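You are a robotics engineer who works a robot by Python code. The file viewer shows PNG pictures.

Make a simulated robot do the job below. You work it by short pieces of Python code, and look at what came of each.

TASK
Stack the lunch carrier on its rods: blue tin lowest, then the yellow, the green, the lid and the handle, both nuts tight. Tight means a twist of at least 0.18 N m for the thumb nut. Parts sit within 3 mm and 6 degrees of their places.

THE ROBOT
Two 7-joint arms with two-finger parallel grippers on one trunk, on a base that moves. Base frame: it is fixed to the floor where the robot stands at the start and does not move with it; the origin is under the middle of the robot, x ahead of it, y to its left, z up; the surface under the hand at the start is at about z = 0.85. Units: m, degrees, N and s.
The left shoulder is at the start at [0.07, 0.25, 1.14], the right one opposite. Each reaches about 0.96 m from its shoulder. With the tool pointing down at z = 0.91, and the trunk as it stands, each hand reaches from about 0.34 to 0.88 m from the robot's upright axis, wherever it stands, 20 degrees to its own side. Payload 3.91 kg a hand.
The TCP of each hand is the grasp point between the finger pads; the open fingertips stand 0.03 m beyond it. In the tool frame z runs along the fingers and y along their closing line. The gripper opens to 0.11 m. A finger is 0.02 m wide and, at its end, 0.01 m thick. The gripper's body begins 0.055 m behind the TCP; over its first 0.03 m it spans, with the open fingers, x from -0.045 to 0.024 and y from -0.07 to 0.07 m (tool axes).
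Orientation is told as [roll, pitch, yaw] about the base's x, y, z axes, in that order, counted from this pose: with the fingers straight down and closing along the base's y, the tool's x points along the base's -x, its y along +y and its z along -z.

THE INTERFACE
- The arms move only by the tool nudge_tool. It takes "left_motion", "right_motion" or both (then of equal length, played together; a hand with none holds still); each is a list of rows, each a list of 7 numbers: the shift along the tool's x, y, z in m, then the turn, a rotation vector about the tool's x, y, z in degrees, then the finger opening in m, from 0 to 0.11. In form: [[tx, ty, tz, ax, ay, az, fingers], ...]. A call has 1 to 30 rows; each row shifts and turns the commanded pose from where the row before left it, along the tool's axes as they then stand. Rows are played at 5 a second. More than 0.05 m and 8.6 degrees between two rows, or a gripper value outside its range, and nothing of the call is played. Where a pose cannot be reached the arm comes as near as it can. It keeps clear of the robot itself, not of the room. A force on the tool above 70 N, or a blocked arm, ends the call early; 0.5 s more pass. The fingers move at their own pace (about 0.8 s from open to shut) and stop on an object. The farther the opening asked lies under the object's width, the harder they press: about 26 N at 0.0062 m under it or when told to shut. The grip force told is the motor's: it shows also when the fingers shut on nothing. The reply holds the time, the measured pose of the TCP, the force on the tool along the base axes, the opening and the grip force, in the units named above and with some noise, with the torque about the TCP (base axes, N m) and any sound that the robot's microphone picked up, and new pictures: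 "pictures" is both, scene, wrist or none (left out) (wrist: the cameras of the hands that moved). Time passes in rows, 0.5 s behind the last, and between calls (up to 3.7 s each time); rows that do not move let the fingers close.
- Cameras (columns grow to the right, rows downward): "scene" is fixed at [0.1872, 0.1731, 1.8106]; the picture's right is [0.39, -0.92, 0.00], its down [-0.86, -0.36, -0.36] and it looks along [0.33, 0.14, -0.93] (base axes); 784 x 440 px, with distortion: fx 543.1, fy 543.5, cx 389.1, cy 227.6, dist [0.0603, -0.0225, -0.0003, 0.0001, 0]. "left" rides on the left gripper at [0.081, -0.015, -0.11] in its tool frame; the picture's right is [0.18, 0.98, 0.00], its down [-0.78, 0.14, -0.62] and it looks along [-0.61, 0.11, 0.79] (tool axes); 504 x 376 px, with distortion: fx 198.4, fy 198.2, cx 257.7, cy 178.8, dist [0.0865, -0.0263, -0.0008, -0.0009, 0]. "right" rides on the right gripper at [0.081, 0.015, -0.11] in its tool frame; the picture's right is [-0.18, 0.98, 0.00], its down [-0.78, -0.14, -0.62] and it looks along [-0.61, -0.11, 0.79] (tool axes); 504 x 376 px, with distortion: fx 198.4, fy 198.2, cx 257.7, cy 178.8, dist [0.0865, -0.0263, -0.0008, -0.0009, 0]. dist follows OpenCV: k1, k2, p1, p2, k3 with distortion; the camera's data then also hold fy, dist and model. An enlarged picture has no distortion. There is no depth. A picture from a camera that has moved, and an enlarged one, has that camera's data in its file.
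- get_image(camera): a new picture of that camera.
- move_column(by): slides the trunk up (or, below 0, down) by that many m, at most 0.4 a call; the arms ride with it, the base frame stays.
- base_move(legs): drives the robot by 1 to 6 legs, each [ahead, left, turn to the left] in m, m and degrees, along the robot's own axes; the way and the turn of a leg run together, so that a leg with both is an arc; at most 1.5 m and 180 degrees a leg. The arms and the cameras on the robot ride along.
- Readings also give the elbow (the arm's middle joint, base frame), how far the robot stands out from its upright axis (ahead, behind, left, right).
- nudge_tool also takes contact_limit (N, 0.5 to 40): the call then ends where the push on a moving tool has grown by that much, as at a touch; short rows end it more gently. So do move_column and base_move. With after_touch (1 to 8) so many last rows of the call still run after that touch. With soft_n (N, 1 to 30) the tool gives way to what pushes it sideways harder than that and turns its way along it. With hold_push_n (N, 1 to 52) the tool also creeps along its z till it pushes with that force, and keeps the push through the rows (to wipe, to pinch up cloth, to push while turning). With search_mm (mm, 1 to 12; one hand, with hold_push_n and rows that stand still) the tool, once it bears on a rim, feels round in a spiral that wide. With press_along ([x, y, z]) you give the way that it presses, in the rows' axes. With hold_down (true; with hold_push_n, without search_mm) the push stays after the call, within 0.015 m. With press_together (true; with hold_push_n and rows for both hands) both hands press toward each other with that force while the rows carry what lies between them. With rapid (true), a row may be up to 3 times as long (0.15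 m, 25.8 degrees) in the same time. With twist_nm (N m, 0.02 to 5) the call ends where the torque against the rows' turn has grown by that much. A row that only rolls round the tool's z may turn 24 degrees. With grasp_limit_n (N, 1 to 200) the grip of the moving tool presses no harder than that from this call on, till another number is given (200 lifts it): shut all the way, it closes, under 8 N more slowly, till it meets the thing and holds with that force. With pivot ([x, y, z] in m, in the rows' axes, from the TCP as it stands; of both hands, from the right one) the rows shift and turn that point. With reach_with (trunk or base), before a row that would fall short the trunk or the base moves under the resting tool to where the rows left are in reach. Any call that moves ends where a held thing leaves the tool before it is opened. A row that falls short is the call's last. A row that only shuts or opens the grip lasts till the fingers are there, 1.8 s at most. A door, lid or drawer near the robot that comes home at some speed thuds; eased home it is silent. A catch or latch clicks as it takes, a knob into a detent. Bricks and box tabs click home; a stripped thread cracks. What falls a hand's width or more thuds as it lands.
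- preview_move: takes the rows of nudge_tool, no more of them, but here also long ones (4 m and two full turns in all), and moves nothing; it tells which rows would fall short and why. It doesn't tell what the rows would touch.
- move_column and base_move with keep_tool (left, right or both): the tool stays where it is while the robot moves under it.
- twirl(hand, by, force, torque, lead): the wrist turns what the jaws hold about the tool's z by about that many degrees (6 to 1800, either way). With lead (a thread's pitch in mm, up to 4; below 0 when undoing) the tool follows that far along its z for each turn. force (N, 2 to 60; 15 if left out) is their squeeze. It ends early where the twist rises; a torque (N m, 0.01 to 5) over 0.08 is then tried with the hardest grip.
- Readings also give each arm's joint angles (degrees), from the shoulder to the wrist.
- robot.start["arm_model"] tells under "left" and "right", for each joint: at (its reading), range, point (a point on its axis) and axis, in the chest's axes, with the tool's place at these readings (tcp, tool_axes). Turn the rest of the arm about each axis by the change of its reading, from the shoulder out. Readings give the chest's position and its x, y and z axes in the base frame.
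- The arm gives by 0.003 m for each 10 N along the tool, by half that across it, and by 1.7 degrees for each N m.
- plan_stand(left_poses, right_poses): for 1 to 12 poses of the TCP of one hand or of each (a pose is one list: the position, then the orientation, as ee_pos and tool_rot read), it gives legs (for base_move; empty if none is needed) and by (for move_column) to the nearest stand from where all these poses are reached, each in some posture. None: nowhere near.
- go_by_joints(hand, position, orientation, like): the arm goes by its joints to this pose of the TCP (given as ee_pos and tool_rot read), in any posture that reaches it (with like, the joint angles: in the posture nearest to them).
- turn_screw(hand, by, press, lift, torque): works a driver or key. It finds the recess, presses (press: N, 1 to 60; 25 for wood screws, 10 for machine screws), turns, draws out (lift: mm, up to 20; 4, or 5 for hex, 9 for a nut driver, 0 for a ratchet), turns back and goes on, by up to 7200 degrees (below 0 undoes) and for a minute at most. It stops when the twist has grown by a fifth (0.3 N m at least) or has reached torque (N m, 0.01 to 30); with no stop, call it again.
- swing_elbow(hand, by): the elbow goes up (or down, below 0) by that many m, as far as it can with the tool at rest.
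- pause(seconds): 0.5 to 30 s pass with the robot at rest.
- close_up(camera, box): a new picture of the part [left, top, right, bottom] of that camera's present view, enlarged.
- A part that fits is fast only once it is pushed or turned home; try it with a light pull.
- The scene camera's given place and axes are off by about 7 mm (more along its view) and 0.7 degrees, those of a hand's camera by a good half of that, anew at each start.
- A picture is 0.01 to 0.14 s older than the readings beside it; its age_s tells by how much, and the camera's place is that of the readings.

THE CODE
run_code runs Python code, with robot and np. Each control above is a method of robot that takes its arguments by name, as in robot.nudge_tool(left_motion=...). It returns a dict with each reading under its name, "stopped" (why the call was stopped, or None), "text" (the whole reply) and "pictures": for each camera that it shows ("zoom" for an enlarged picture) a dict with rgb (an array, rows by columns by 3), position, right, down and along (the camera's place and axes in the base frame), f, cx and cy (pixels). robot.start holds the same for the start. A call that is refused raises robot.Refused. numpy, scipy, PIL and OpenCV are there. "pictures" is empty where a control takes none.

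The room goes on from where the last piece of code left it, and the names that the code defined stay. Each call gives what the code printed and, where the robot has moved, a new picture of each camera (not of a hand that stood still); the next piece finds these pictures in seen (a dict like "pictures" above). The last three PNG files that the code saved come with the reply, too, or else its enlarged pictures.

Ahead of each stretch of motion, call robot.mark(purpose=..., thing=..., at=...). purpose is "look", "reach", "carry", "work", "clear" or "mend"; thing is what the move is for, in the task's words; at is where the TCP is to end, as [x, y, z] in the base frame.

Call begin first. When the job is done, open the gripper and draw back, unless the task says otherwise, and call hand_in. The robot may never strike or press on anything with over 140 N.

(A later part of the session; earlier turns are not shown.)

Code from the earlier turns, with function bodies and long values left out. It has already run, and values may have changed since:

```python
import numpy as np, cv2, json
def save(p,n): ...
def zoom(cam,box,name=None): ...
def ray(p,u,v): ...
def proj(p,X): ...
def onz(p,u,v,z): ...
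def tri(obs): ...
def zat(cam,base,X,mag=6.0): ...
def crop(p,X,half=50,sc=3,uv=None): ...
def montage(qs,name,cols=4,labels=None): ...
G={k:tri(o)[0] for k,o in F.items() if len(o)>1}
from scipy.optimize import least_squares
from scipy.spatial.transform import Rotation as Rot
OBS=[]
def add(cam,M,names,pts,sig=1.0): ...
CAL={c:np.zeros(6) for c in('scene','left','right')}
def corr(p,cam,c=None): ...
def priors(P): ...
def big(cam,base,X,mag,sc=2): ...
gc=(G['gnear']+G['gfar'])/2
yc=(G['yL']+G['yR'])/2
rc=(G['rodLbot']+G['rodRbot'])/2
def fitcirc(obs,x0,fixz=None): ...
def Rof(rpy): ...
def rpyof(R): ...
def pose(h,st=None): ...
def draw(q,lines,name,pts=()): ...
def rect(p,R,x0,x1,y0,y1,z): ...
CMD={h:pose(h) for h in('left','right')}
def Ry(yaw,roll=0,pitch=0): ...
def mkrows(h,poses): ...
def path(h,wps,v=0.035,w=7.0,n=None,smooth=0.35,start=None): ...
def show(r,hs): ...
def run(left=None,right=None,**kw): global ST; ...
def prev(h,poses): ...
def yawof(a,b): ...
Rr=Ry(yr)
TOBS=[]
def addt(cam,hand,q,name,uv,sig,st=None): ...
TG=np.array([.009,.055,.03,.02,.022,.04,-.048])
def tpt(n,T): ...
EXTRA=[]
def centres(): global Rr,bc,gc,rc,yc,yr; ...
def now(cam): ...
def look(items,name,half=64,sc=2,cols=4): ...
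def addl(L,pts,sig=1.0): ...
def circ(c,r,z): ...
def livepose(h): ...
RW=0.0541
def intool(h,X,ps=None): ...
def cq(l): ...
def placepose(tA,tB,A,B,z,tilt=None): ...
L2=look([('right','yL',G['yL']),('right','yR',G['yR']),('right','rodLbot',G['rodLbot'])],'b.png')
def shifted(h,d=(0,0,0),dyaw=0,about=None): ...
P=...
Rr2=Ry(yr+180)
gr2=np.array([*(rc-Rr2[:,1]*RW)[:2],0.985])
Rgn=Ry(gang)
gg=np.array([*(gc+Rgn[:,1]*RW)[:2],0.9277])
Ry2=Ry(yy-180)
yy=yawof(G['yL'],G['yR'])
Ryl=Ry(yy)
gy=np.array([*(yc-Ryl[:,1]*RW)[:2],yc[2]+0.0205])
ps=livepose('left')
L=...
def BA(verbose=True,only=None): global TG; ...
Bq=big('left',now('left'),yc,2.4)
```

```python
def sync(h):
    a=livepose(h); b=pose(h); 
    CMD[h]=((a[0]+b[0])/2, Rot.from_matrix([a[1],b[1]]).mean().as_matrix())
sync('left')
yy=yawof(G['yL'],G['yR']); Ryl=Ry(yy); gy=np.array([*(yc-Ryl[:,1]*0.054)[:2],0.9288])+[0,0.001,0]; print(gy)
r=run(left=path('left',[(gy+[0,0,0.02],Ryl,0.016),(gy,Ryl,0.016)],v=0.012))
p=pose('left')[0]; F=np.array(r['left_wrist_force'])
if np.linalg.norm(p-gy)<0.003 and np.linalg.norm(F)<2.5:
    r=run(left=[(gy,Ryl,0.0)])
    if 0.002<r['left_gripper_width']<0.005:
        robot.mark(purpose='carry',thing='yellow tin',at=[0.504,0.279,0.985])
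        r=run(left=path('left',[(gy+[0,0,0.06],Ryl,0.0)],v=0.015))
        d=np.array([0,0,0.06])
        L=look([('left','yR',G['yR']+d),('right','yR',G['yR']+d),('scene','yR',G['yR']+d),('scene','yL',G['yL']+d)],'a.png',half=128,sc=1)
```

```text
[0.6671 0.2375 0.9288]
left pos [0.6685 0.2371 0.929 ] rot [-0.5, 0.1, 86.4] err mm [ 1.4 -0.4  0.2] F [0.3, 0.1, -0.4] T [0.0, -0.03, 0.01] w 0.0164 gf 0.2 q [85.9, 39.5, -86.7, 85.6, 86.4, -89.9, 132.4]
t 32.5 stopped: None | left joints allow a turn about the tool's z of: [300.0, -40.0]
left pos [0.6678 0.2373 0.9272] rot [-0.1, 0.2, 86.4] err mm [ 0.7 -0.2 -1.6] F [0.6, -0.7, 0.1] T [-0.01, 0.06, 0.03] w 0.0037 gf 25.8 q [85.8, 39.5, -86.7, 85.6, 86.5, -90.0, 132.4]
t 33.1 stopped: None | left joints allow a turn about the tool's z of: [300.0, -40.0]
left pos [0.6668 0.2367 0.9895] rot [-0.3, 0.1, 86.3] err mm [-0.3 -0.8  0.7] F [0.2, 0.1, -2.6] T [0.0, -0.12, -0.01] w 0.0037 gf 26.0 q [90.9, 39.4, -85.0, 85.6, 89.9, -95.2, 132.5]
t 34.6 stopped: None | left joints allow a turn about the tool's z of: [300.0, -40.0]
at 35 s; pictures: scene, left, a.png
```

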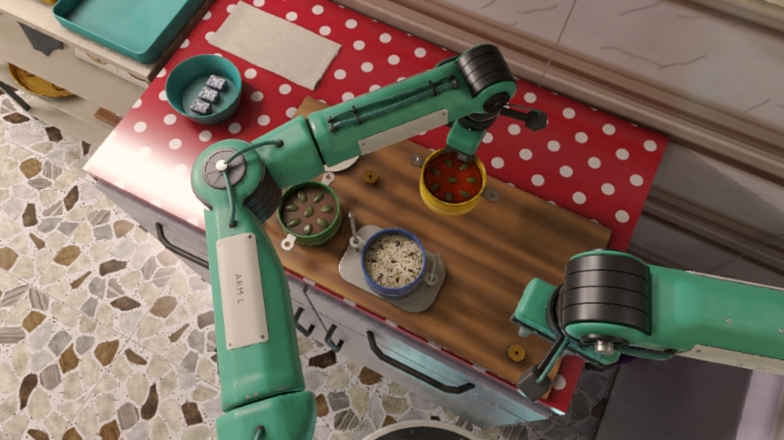

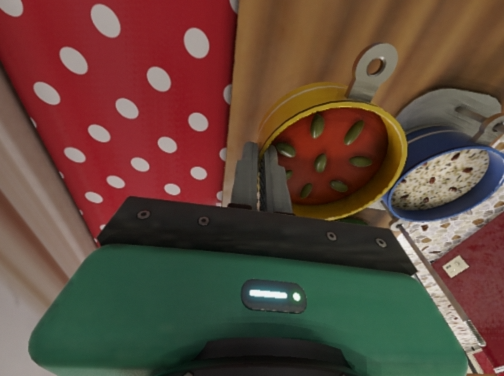

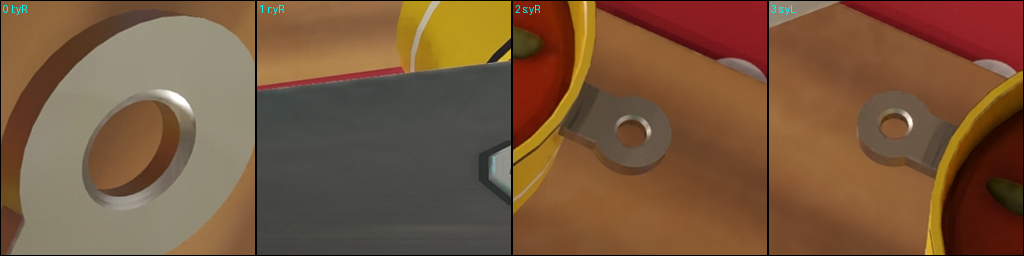

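```python
XR,e=tri([(cq(L[0]),139,149),(cq(L[2]),633,131)]); XL=onz(cq(L[3]),895,124,XR[2]); ps=livepose('left')
print(XR,e,XL,np.linalg.norm(XL-XR))
tL,tR=intool('left',XL,ps),intool('left',XR,ps); print(tL,tR)
pg,Rg=placepose(tL,tR,G['rodLtop'],G['rodRtop'],G['rodLtop'][2]+0.012); print(pg,rpyof(Rg))
c=CMD['left'][0]
P=path('left',[(np.array([0.645,0.265,1.07]),Rg,0),(np.array([0.60,pg[1]-0.004,1.092]),Rg,0),(pg+[0,0,0.012],Rg,0),(pg,Rg,0)],v=0.024)
print(len(P)); r=prev('left',P)
if abs(tL[2]-0.02)<0.004 and 'every row' in r['text']:
    r=run(left=P)
    ps=livepose('left'); XL=ps[0]+ps[1]@tL; XR=ps[0]+ps[1]@tR; print(ps[0],rpyof(ps[1]),XL,XR)
    L=look([('left','lugR',XR),('right','lugR',XR),('scene','lugR',XR),('scene','lugL',XL)],'a.png',half=100,sc=2,cols=2)
```

```text
[0.6072 0.1673 0.9688] [0.1, 0.1] [0.6186 0.3143 0.9688] 0.14739458374216238
[-0.0732  0.0534  0.021 ] [0.0742 0.0556 0.0212]
[0.5043 0.2808 1.0785] [ 0.      0.     87.3161]
12
every row is in reach
left pos [0.5052 0.2813 1.0775] rot [-0.4, 0.3, 86.9] err mm [ 0.9  0.5 -1. ] F [0.3, -0.8, -3.2] T [-0.01, -0.15, 0.01] w 0.0037 gf 25.9 q [97.5, 57.7, -78.6, 115.1, 100.9, -103.8, 146.0]
t 37.5 stopped: None | left joints allow a turn about the tool's z of: [320.0, -20.0]
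[0.5053 0.2821 1.0787] [-0.3185  0.1845 86.8866] [0.4561 0.358  1.0572] [0.4458 0.211  1.0574]
at 37 s; pictures: scene, left, a.png
```

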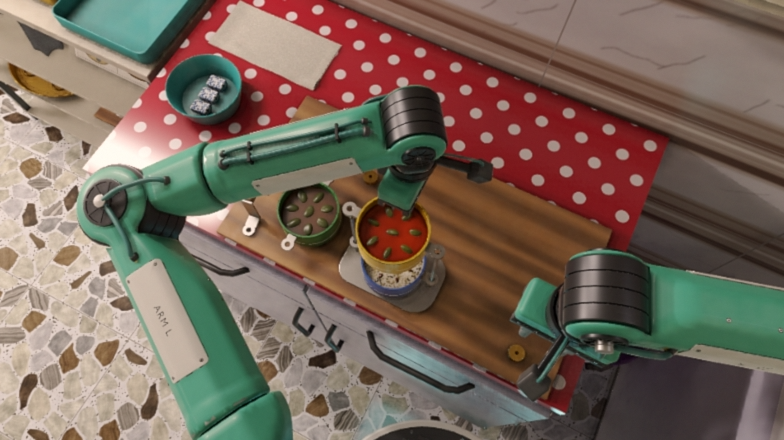

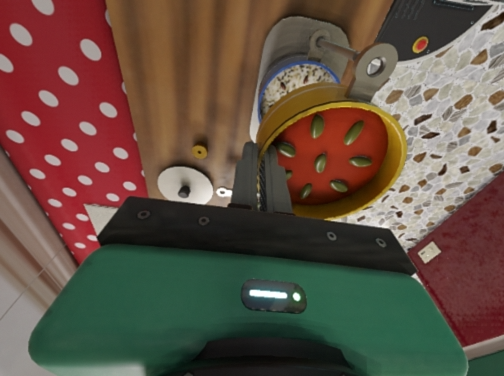

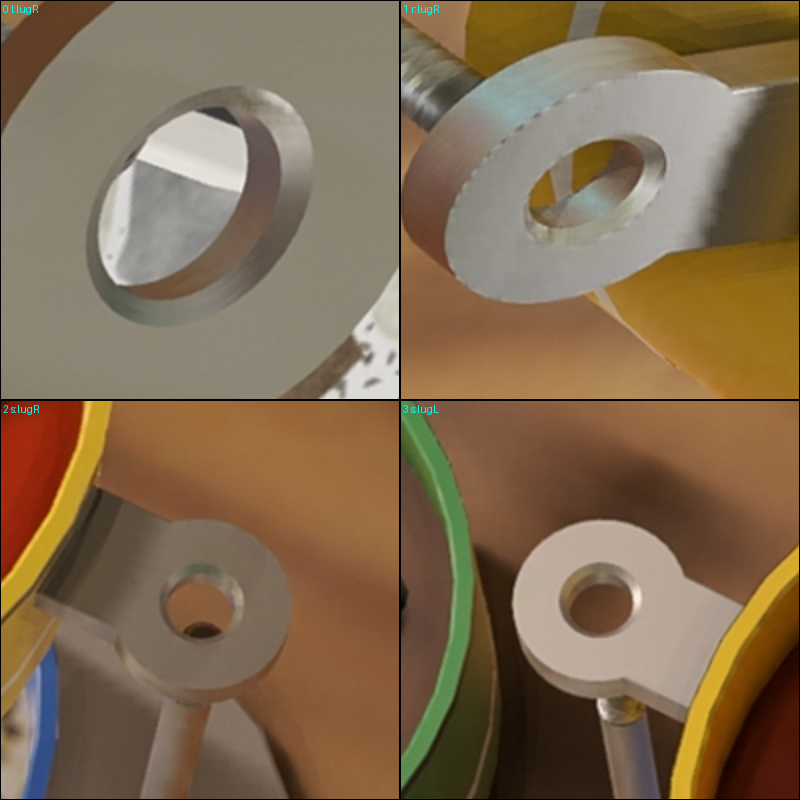

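```python
o=[(cq(L[0]),199,206),(cq(L[1]),595,190),(cq(L[2]),202,602)]
print(tri(o),tri(o[1:]))
X2=tri(o[1:])[0]; X1=onz(cq(L[3]),601,600,X2[2]); print(np.linalg.norm(X1-X2))
oL,oR=X1-G['rodLtop'],X2-G['rodRtop']; print('offs',oL*1000,oR*1000)
```

```text
(array([0.4456, 0.2109, 1.0566]), [0.3, 0.3, 0.5]) (array([0.4457, 0.2108, 1.0565]), [0.4, 0.4])
0.14773137561126587
offs [ 1.8147  1.5438 11.1485] [ 0.3689  1.6935 11.128 ]
at 37 s; pictures: none, as the robot has not moved
```

```python
def line(h,a,b,Q,g,n): return [(a+(b-a)*(i+1)/n,Q,g) for i in range(n)]
def lower(h,oL,oR,zmid,zend,limit=5,pre=0.003):
    m=(oL+oR)/2; dy=np.degrees(((oL-oR)[0])/0.1476)
    q,Q=shifted(h,[-m[0],-m[1],-pre],dy,about=rc); q0=CMD[h][0]
    P=[(q,Q,0),(q+[0,0,-0.001],Q,0)]
    a=q+[0,0,-0.016]; b=np.array([q[0],q[1],zmid]); c=np.array([q[0],q[1],zend])
    P+=line(h,P[-1][0],a,Q,0,4)
    if zmid<a[2]: P+=line(h,a,b,Q,0,max(1,int((a[2]-zmid)/0.02)+1))
    else: b=a
    P+=line(h,b,c,Q,0,max(1,int((b[2]-zend)/0.003)))
    return run(**{h:P},contact_limit=limit)
r=lower('left',oL,oR,0.998,0.980)
print(livepose('left')[0])
save(big('scene',now('scene'),[0.45,0.28,0.96],4),'a.png'); save(big('right',now('right'),[0.45,0.25,0.94],2.5),'b.png')
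```

```text
left pos [0.504  0.2793 0.9869] rot [0.1, 0.2, 87.6] err mm [ 0.7 -0.5  6.9] F [0.7, -0.8, -1.7] T [-0.01, -0.1, -0.05] w 0.0037 gf 26.1 q [90.4, 59.1, -84.1, 117.8, 93.0, -95.3, 146.4]
t 42.9 stopped: stopped in row 16 (left hand): the force on the tool changed by as much as was asked; the commanded pose now lies on the row's line, as far along as the tool got | left joints allow a turn about the tool's z of: [310.0, -20.0] / stopped in row 16 (left hand): the force on the tool changed by as much as was asked; the commanded pose now lies on the row's line, as far along as the tool got
[0.5051 0.2806 0.9859]
at 43 s; pictures: scene, left, a.png, b.png
```

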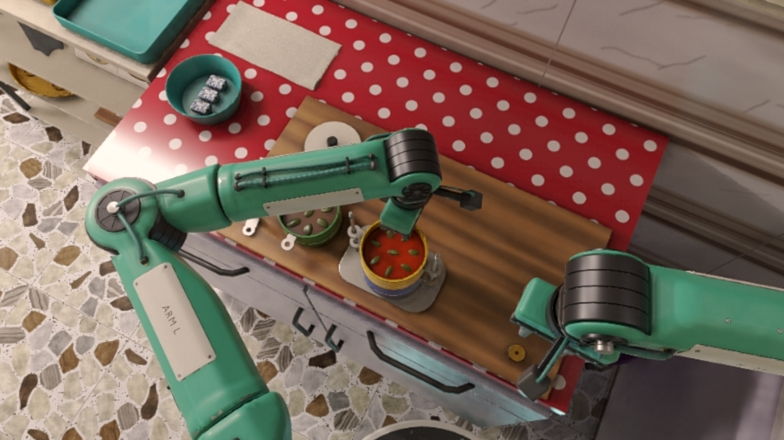

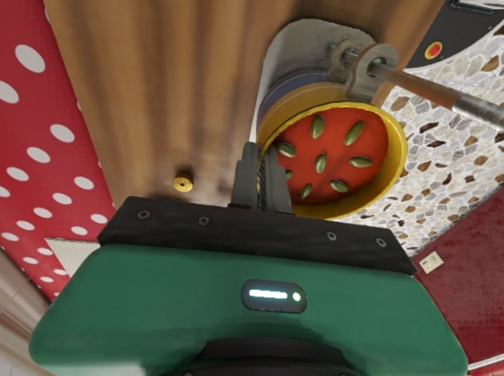

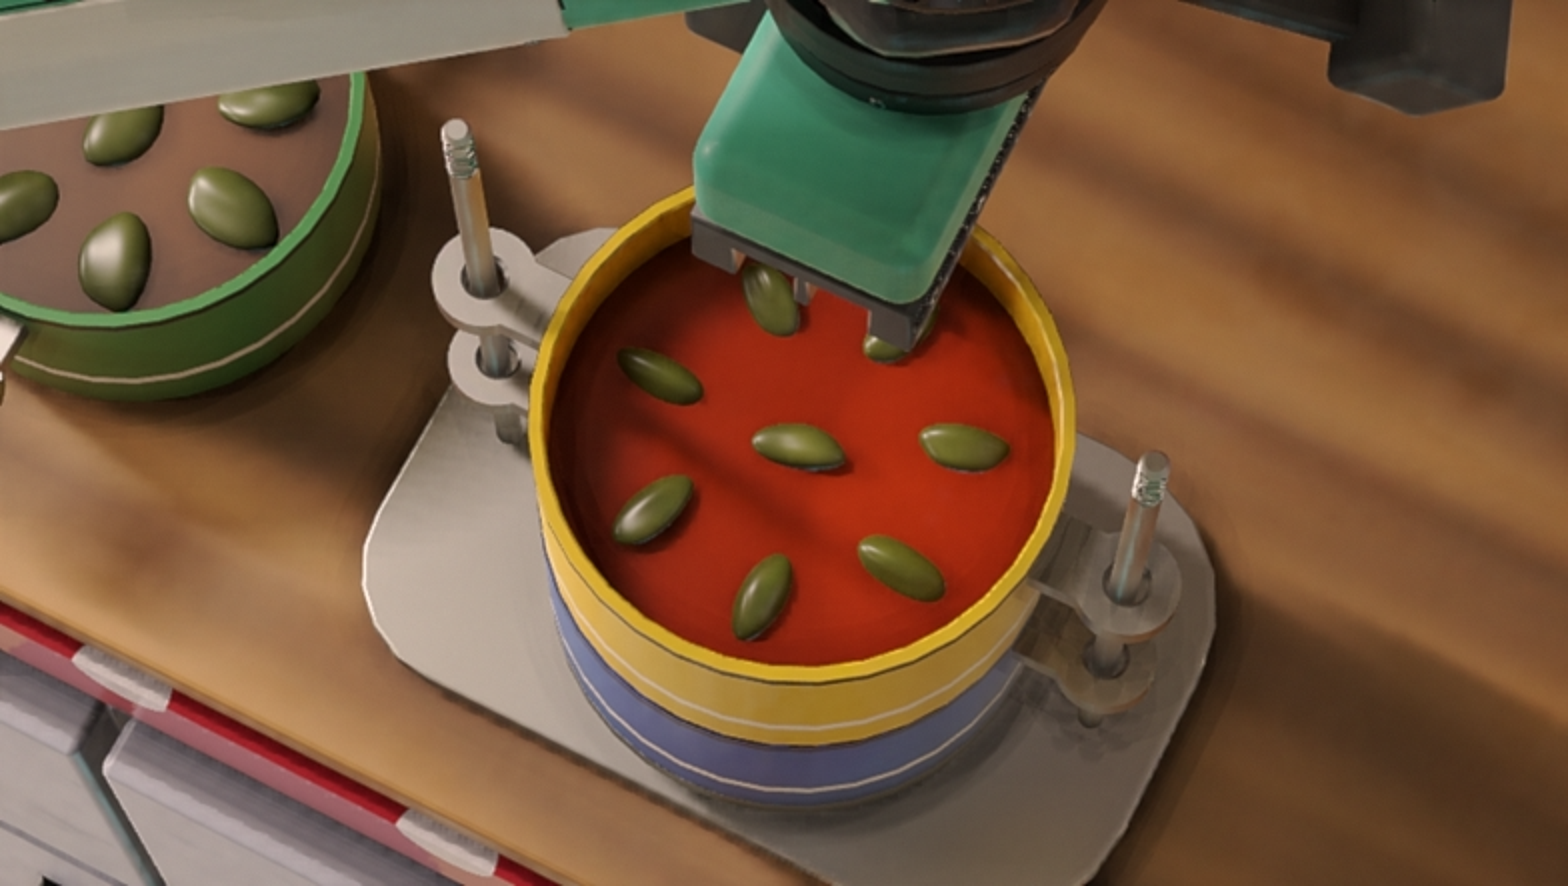

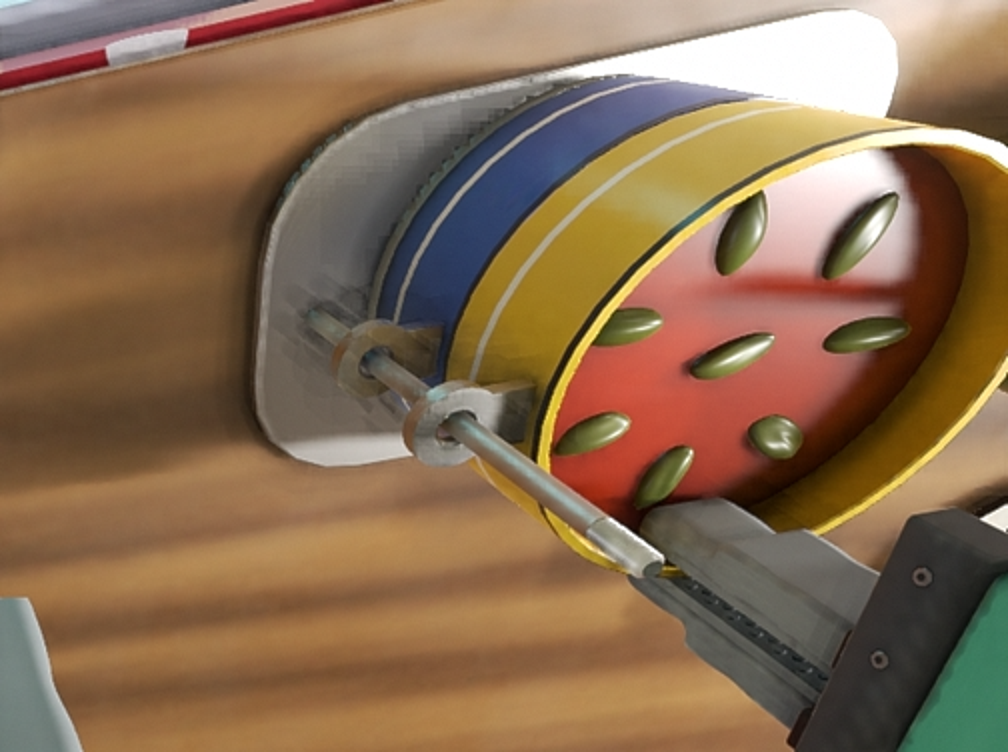

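```python
sync('left')
q,Q=CMD['left']; q1=q+[0,0,-0.0008]
gang=yawof(G['gfar'],G['gnear']); Rgn=Ry(gang); gg=np.array([*(gc+Rgn[:,1]*0.054)[:2],0.9305]); print(gang,gg)
robot.mark(purpose='clear',thing='yellow tin',at=[float(q[0]),float(q[1]),1.09])
P=[(q1,Q,0.008),(q1,Q,0.014),(q1,Q,0.014)]
r=run(left=P)
robot.mark(purpose='reach',thing='green tin',at=gg.tolist())
P=path('left',[(q+[0,0,0.04],Q,0.014),(np.array([q[0]+0.008,q[1]+0.01,1.10]),Ry(82),0.014),(np.array([0.505,0.41,1.105]),Ry(35),0.014),(gg+[0,-0.01,0.11],Rgn,0.014),(gg+[0,0,0.04],Rgn,0.013)],v=0.032)
print(len(P)); r=run(left=P)
ps=livepose('left'); print(ps[0],rpyof(ps[1]))
L=look([('left','gnear',G['gnear']),('left','hnear',G['hnear']),('scene','gnear',G['gnear']),('scene','gfar',G['gfar'])],'a.png',half=128,sc=1)
Bq=big('left',now('left'),gc+[0,0.03,0],2.0)
draw(Bq,[(circ(gc,0.056,gc[2]+0.0055),'red'),(circ(gc,0.053,gc[2]-0.0125),'cyan')],'b.png')
```

```text
-3.5136906897013285 [0.4813 0.516  0.9305]
left pos [0.5037 0.2791 0.9854] rot [-0.4, 0.1, 87.5] err mm [-0.9 -0.9 -0.2] F [-0.9, -0.4, -0.1] T [-0.03, 0.01, 0.0] w 0.0138 gf 0.1 q [90.3, 59.3, -84.1, 118.1, 92.5, -95.1, 146.5]
t 44.0 stopped: None | left joints allow a turn about the tool's z of: [310.0, -20.0]
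20
left pos [0.4816 0.5173 0.9687] rot [0.3, -0.4, -3.8] err mm [ 0.3  1.3 -1.8] F [-1.3, 0.0, -0.1] T [0.03, -0.02, 0.01] w 0.0131 gf 0.1 q [82.4, 84.0, -78.1, 108.1, 90.0, -94.0, 20.2]
t 48.4 stopped: None | left joints allow a turn about the tool's z of: [190.0, -150.0]
[0.4813 0.5171 0.9688] [ 0.3675 -0.2983 -3.7707]
at 48 s; pictures: scene, left, a.png, b.png
```

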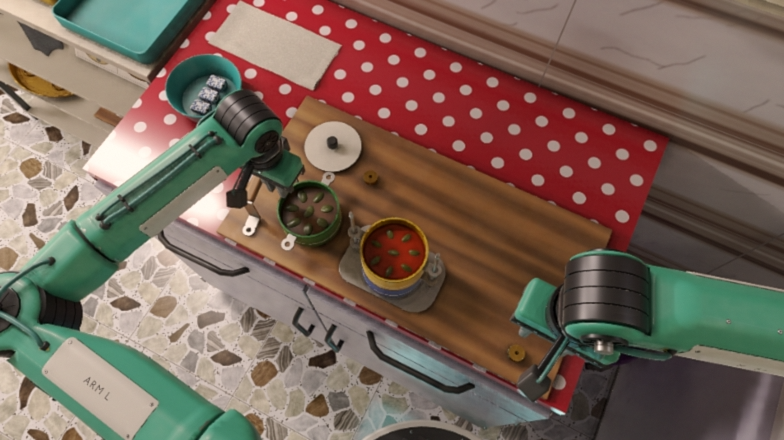

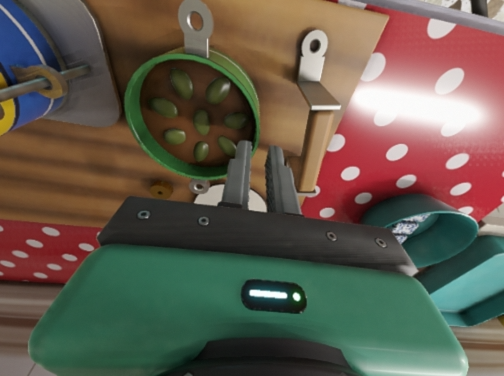

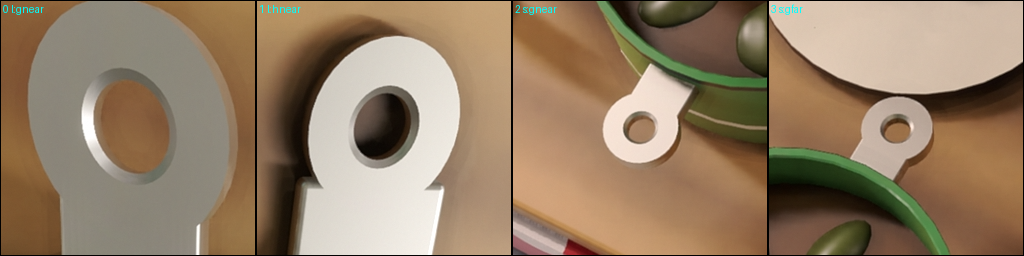

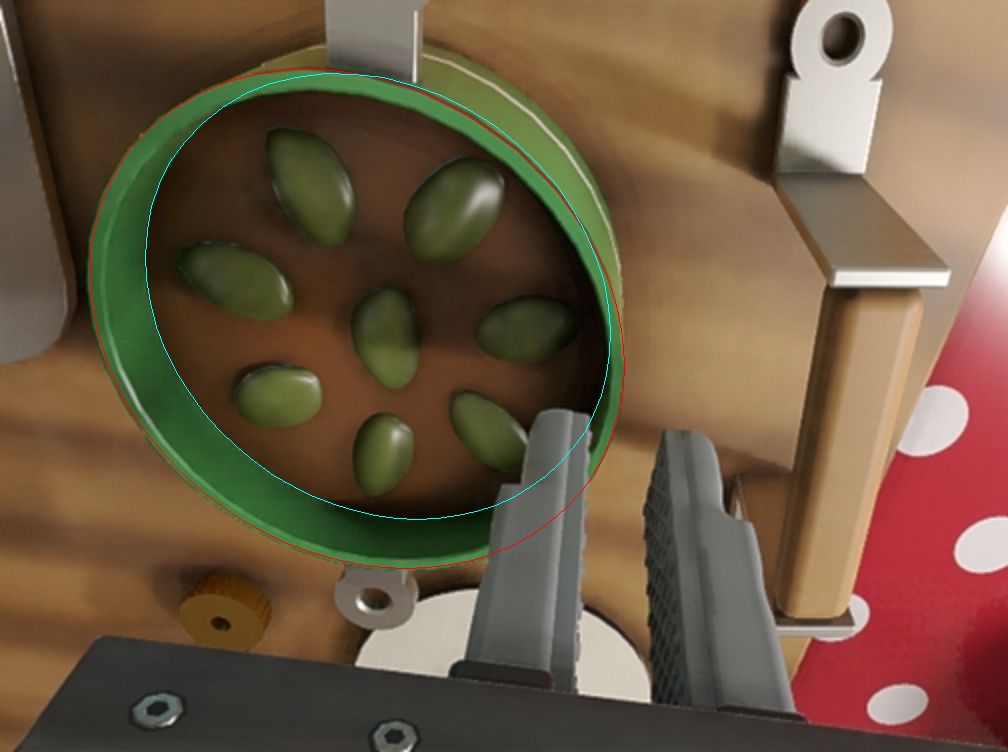

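```python
HB=Bq
addl(L,[(129,126),(384,126),None,None])
Lx=look([('left','nut1',G['nut1']),('left','gfar',G['gfar'])],'b.png')
sync('left')
r=run(left=path('left',[(gg+[0,0,0.02],Rgn,0.012),(gg,Rgn,0.012)],v=0.012))
p=pose('left')[0]; F=np.array(r['left_wrist_force'])
if np.linalg.norm(p-gg)<0.003 and np.linalg.norm(F)<2.5:
    r=run(left=[(gg,Rgn,0.0)])
    if 0.002<r['left_gripper_width']<0.005:
        robot.mark(purpose='carry',thing='green tin',at=[0.504,0.279,1.038])
        r=run(left=path('left',[(gg+[0,0,0.06],Rgn,0.0)],v=0.015))
        d=np.array([0,0,0.06])
        L=look([('left','gnear',G['gnear']+d),('scene','gnear',G['gnear']+d),('scene','gfar',G['gfar']+d)],'a.png',half=128,sc=1)
```

```text
left pos [0.481  0.5157 0.9298] rot [-0.3, 0.0, -3.2] err mm [-0.3 -0.3 -0.7] F [0.3, 0.1, 0.3] T [0.01, -0.02, -0.02] w 0.0126 gf 0.0 q [78.1, 83.9, -79.8, 107.9, 88.4, -88.6, 20.6]
t 49.7 stopped: None | left joints allow a turn about the tool's z of: [190.0, -150.0]
left pos [0.4808 0.5157 0.9299] rot [-0.2, 0.0, -3.2] err mm [-0.5 -0.3 -0.6] F [0.1, -0.1, 0.7] T [0.07, -0.08, 0.0] w 0.0037 gf 25.8 q [78.1, 84.0, -79.8, 108.0, 88.4, -88.6, 20.6]
t 50.3 stopped: None | left joints allow a turn about the tool's z of: [190.0, -150.0]
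left pos [0.4804 0.5155 0.9919] rot [-0.2, 0.1, -3.2] err mm [-0.9 -0.5  1.4] F [0.0, -0.5, -3.0] T [0.15, 0.0, -0.02] w 0.0037 gf 25.8 q [82.0, 83.7, -74.9, 107.8, 91.4, -97.0, 20.8]
t 52.0 stopped: None | left joints allow a turn about the tool's z of: [190.0, -150.0]
at 52 s; pictures: scene, left, b.png, a.png
```

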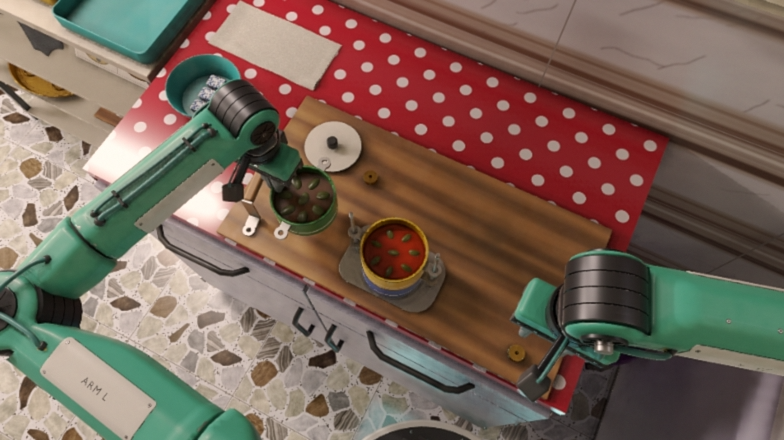

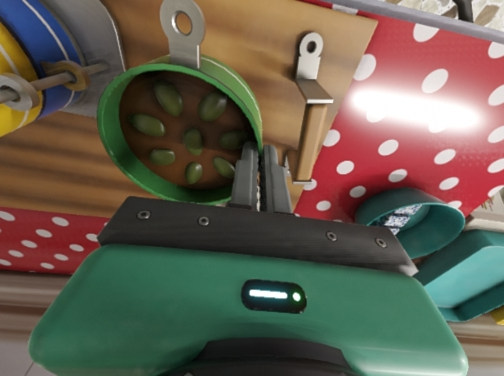

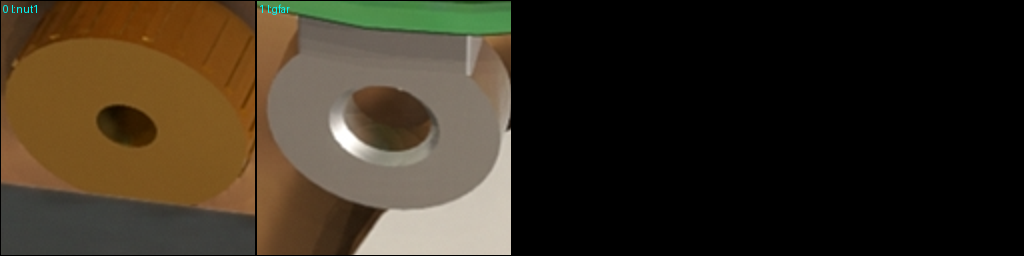

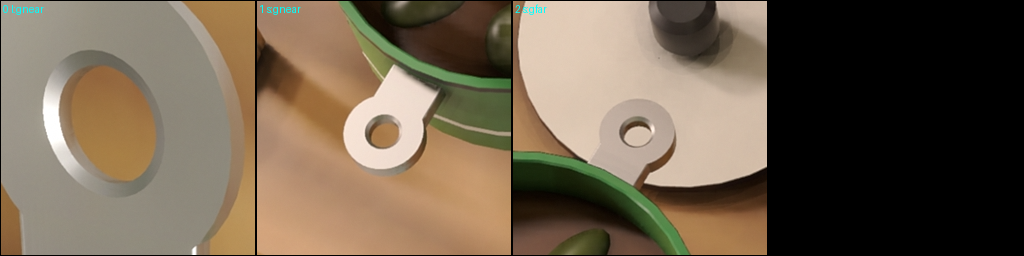

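```python
addl(Lx,[(127,125),(384,125)])
XA,e=tri([(cq(L[0]),104,123),(cq(L[1]),383,131)]); ps=livepose('left'); print(XA,e,intool('left',XA,ps))
XA=onz(cq(L[1]),383,131,ps[0][2]-0.0215); XB=onz(cq(L[2]),637,132,XA[2]); print(XA,XB,np.linalg.norm(XA-XB))
tL,tR=intool('left',XA,ps),intool('left',XB,ps); print(tL,tR)
pg,Rg=placepose(tL,tR,G['rodLtop'],G['rodRtop'],G['rodLtop'][2]+0.012); print(pg,rpyof(Rg))
def bytin(c,yaw,z): 
    R=Ry(yaw); p=np.array([c[0],c[1],0])-R@((tL+tR)/2); p[2]=z; return (p,R,0)
P=path('left',[bytin((0.49,0.462),-8,1.08),bytin((0.495,0.43),-25,1.128),bytin((0.485,0.34),-65,1.132),(np.array([pg[0],pg[1],1.132]),Rg,0),(pg,Rg,0)],v=0.028)
print(len(P)); r=prev('left',P)
if 'every row' in r['text']:
    r=run(left=P)
    ps=livepose('left'); XL=ps[0]+ps[1]@tL; XR=ps[0]+ps[1]@tR; print(ps[0],rpyof(ps[1]),XL,XR)
    L=look([('left','lugL',XL),('right','lugR',XR),('scene','lugR',XR),('scene','lugL',XL)],'a.png',half=100,sc=2,cols=2)
```

```text
[0.4033 0.4655 0.9715] [0.7, 0.7] [ 0.0749 -0.0533  0.0207]
[0.4028 0.466  0.9704] [0.5497 0.4572 0.9704] 0.14716983442436654
[ 0.0754 -0.0528  0.0218] [-0.0718 -0.0532  0.0214]
[0.5026 0.2779 1.079 ] [  0.       0.     -93.3956]
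19
every row is in reach
left pos [0.5031 0.278  1.0811] rot [0.3, -0.5, -93.1] err mm [0.5 0.1 2.1] F [0.0, 0.6, -2.9] T [0.0, -0.17, 0.02] w 0.0037 gf 25.7 q [103.0, 57.7, -84.4, 114.8, 103.4, -101.3, -34.2]
t 56.3 stopped: None | left joints allow a turn about the tool's z of: [140.0, -210.0]
[0.5011 0.2778 1.0817] [  0.2838  -0.5784 -93.0035] [0.4525 0.3556 1.059 ] [0.4444 0.2087 1.0608]
at 56 s; pictures: scene, left, a.png
```

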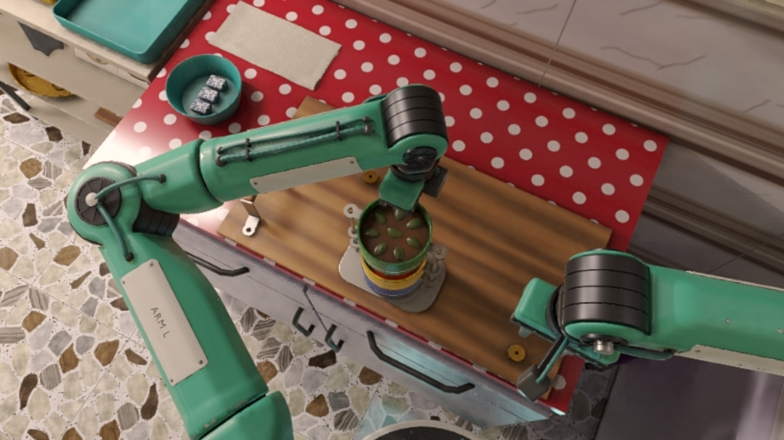

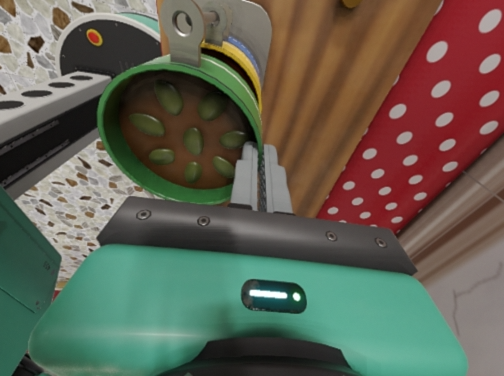

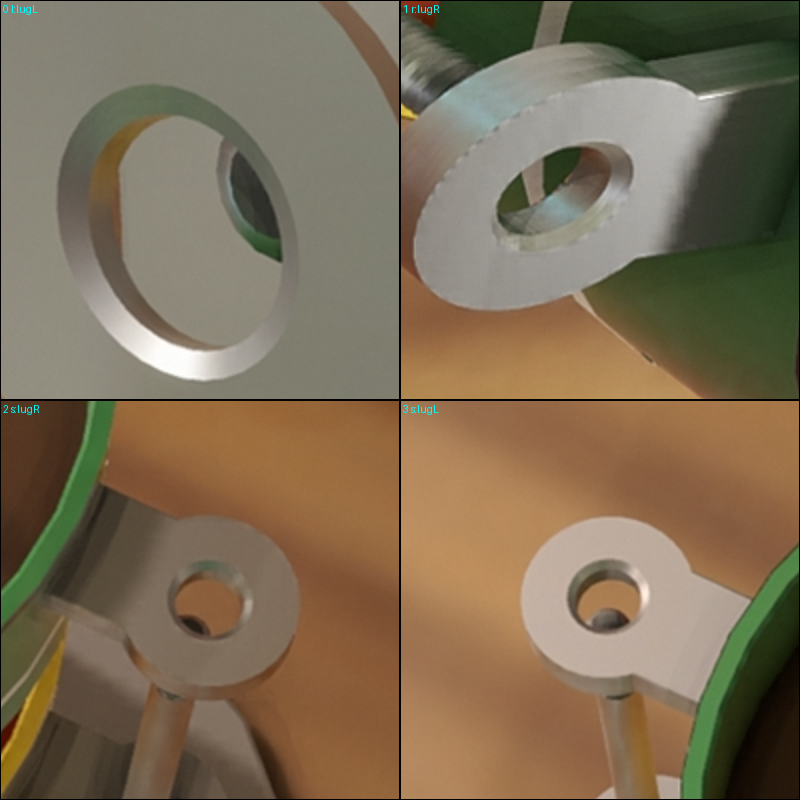

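```python
X2,e=tri([(cq(L[1]),562,196),(cq(L[2]),210,600)]); print(X2,e)
X1,e=tri([(cq(L[0]),178,232),(cq(L[3]),609,597)]); print(X1,e)
X1=onz(cq(L[3]),609,597,X2[2]-0.0015); print(np.linalg.norm(X1-X2))
oL,oR=X1-G['rodLtop'],X2-G['rodRtop']; print('offs',oL*1000,oR*1000)
```

```text
[0.4458 0.2079 1.0579] [0.3, 0.3]
[0.4522 0.3544 1.0615] [0.2, 0.2]
0.14781045762076025
offs [-0.3256 -1.185  11.0126] [ 0.5025 -1.2533 12.4921]
at 56 s; pictures: none, as the robot has not moved
```

```python
r=lower('left',oL,oR,1.049,1.031)
print(livepose('left')[0])
save(big('scene',now('scene'),[0.45,0.28,1.0],4),'a.png'); save(big('right',now('right'),[0.45,0.25,0.97],2.2),'b.png')
```

```text
left pos [0.5025 0.2794 1.0388] rot [0.0, -0.2, -93.7] err mm [-0.   0.5  7.8] F [0.8, -0.1, -2.5] T [0.03, -0.13, 0.02] w 0.0037 gf 26.0 q [98.6, 58.7, -85.8, 116.7, 99.3, -98.1, -34.7]
t 59.7 stopped: stopped in row 13 (left hand): the force on the tool changed by as much as was asked; the commanded pose now lies on the row's line, as far along as the tool got | left joints allow a turn about the tool's z of: [130.0, -210.0] / stopped in row 13 (left hand): the force on the tool changed by as much as was asked; the commanded pose now lies on the row's line, as far along as the tool got
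[0.5003 0.2777 1.0383]
at 60 s; pictures: scene, left, a.png, b.png
```

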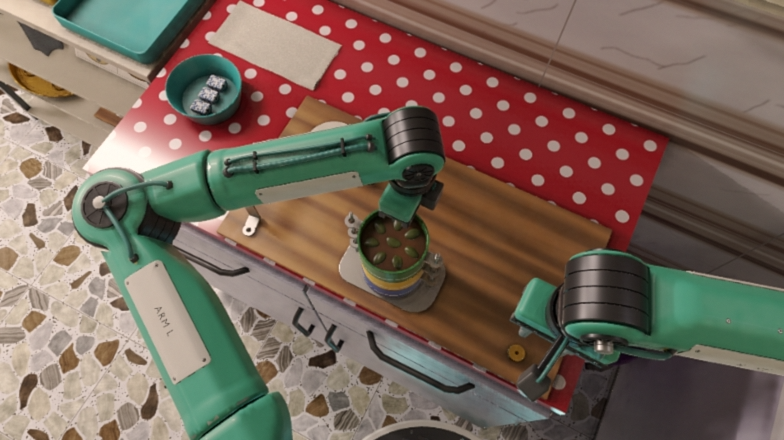

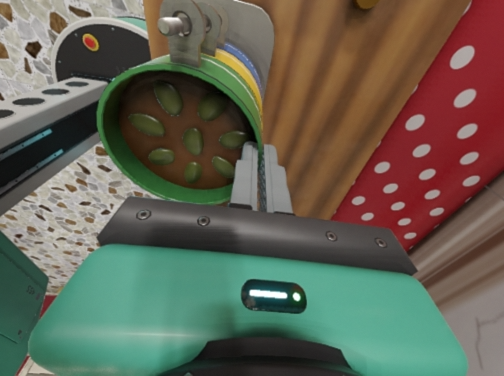

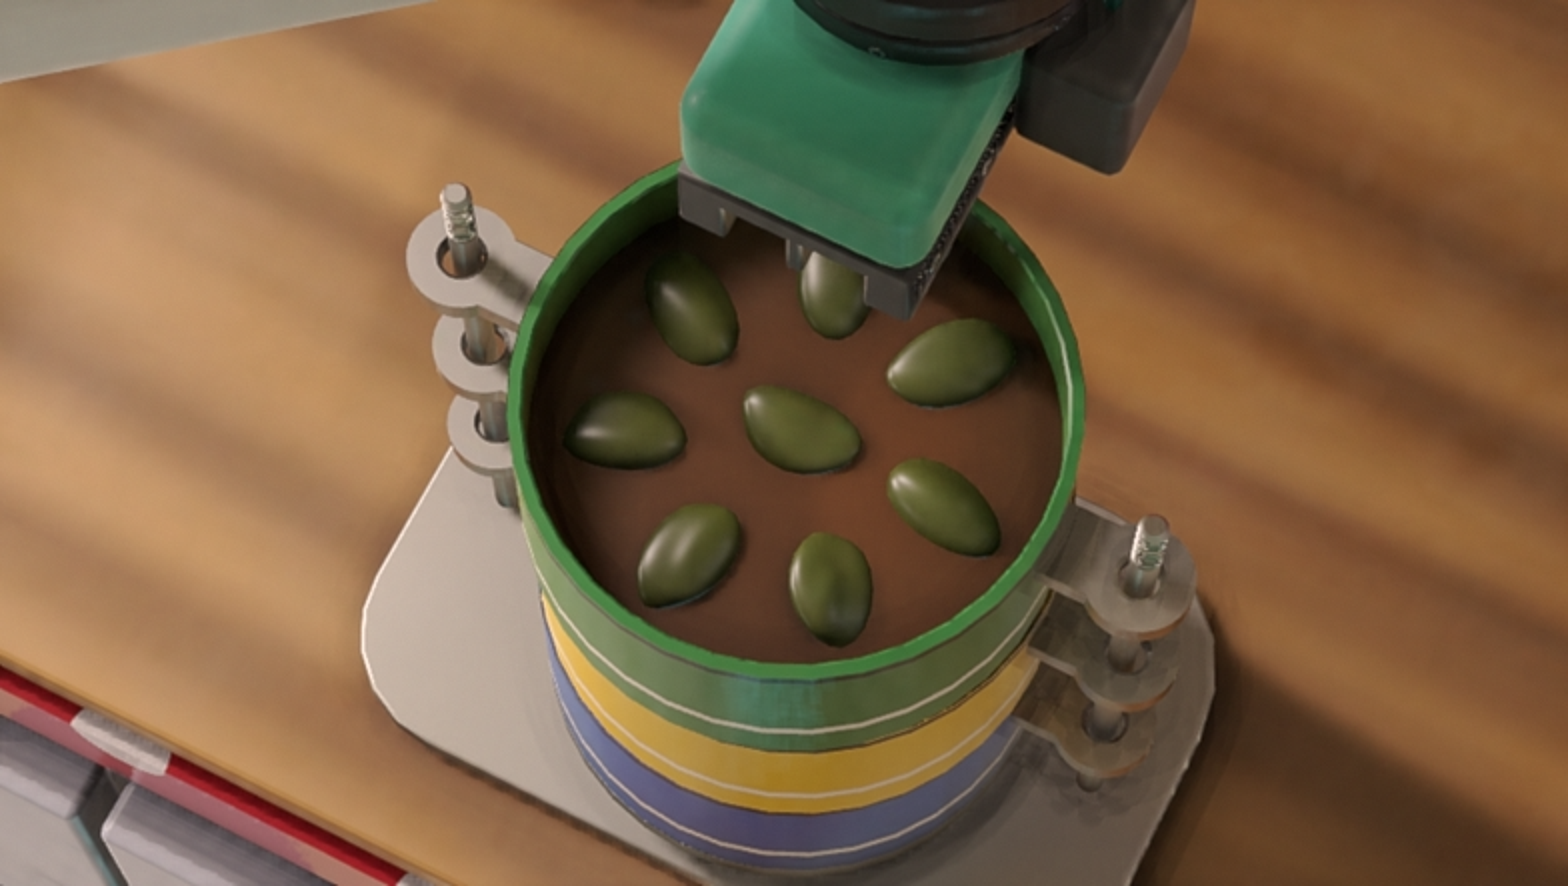

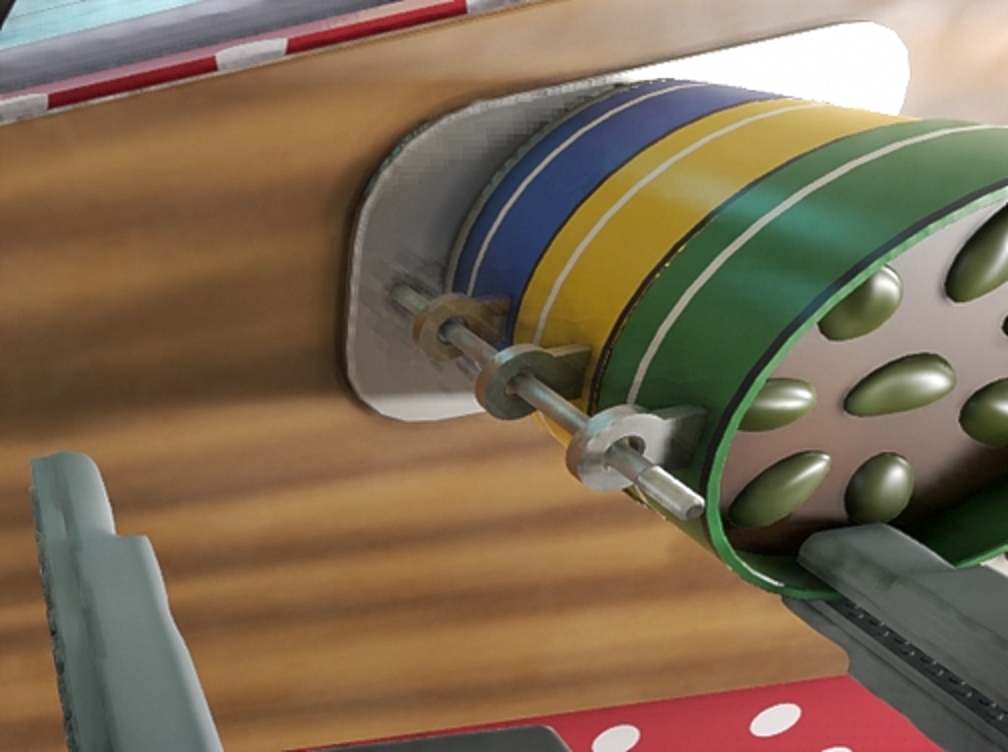

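```python
sync('left')
q,Q=CMD['left']; q1=q+[0,0,-0.001]
robot.mark(purpose='clear',thing='green tin',at=[float(q[0]),float(q[1]),1.09])
r=run(left=[(q1,Q,0.008),(q1,Q,0.012),(q1,Q,0.012)])
kn=G['knob'].copy(); gk=np.array([kn[0],kn[1],0.9035]); Rk=Ry(-93.6)
robot.mark(purpose='reach',thing='lid',at=gk.tolist())
P=path('left',[(q+[0,0,0.03],Q,0.012),(np.array([q[0]+0.015,q[1]+0.01,1.098]),Rk,0.016),(np.array([0.58,0.39,1.085]),Rk,0.03),(gk+[-0.005,-0.01,0.10],Rk,0.04),(gk+[0,0,0.045],Rk,0.04)],v=0.032)
print(len(P)); r=prev('left',P)
r=run(left=P)
ps=livepose('left'); print(ps[0],rpyof(ps[1]))
L=look([('left','knob',G['knob']),('scene','knob',G['knob']),('left','nut1',G['nut1'])],'a.png',half=128,sc=1)
Bq=big('left',now('left'),[kn[0],kn[1],0.87],2.4)
draw(Bq,[(circ(kn,0.056,0.868),'red'),(circ(kn,0.01,0.868),'cyan')],'b.png')
SG=big('scene',now('scene'),[0.45,0.28,1.0],4); save(SG,'c.png')
```

```text
left pos [0.5025 0.2797 1.0375] rot [-0.1, -0.3, -93.7] err mm [ 1.1  1.1 -0.1] F [0.3, 0.4, -0.4] T [0.02, -0.01, -0.01] w 0.0117 gf 0.1 q [98.5, 58.7, -85.8, 116.7, 99.3, -98.0, -34.8]
t 60.6 stopped: None | left joints allow a turn about the tool's z of: [130.0, -210.0]
14
every row is in reach
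left pos [0.634  0.4934 0.9473] rot [-0.2, -0.1, -93.4] err mm [ 1.4  1.6 -1.2] F [0.7, 0.2, -0.3] T [0.03, -0.01, -0.02] w 0.0393 gf 0.1 q [89.3, 62.3, -89.1, 81.6, 89.6, -90.2, -74.0]
t 63.8 stopped: None | left joints allow a turn about the tool's z of: [90.0, -240.0]
[0.6316 0.4915 0.948 ] [ -0.1112  -0.1329 -93.3475]
at 64 s; pictures: scene, left, a.png, b.png, c.png
```

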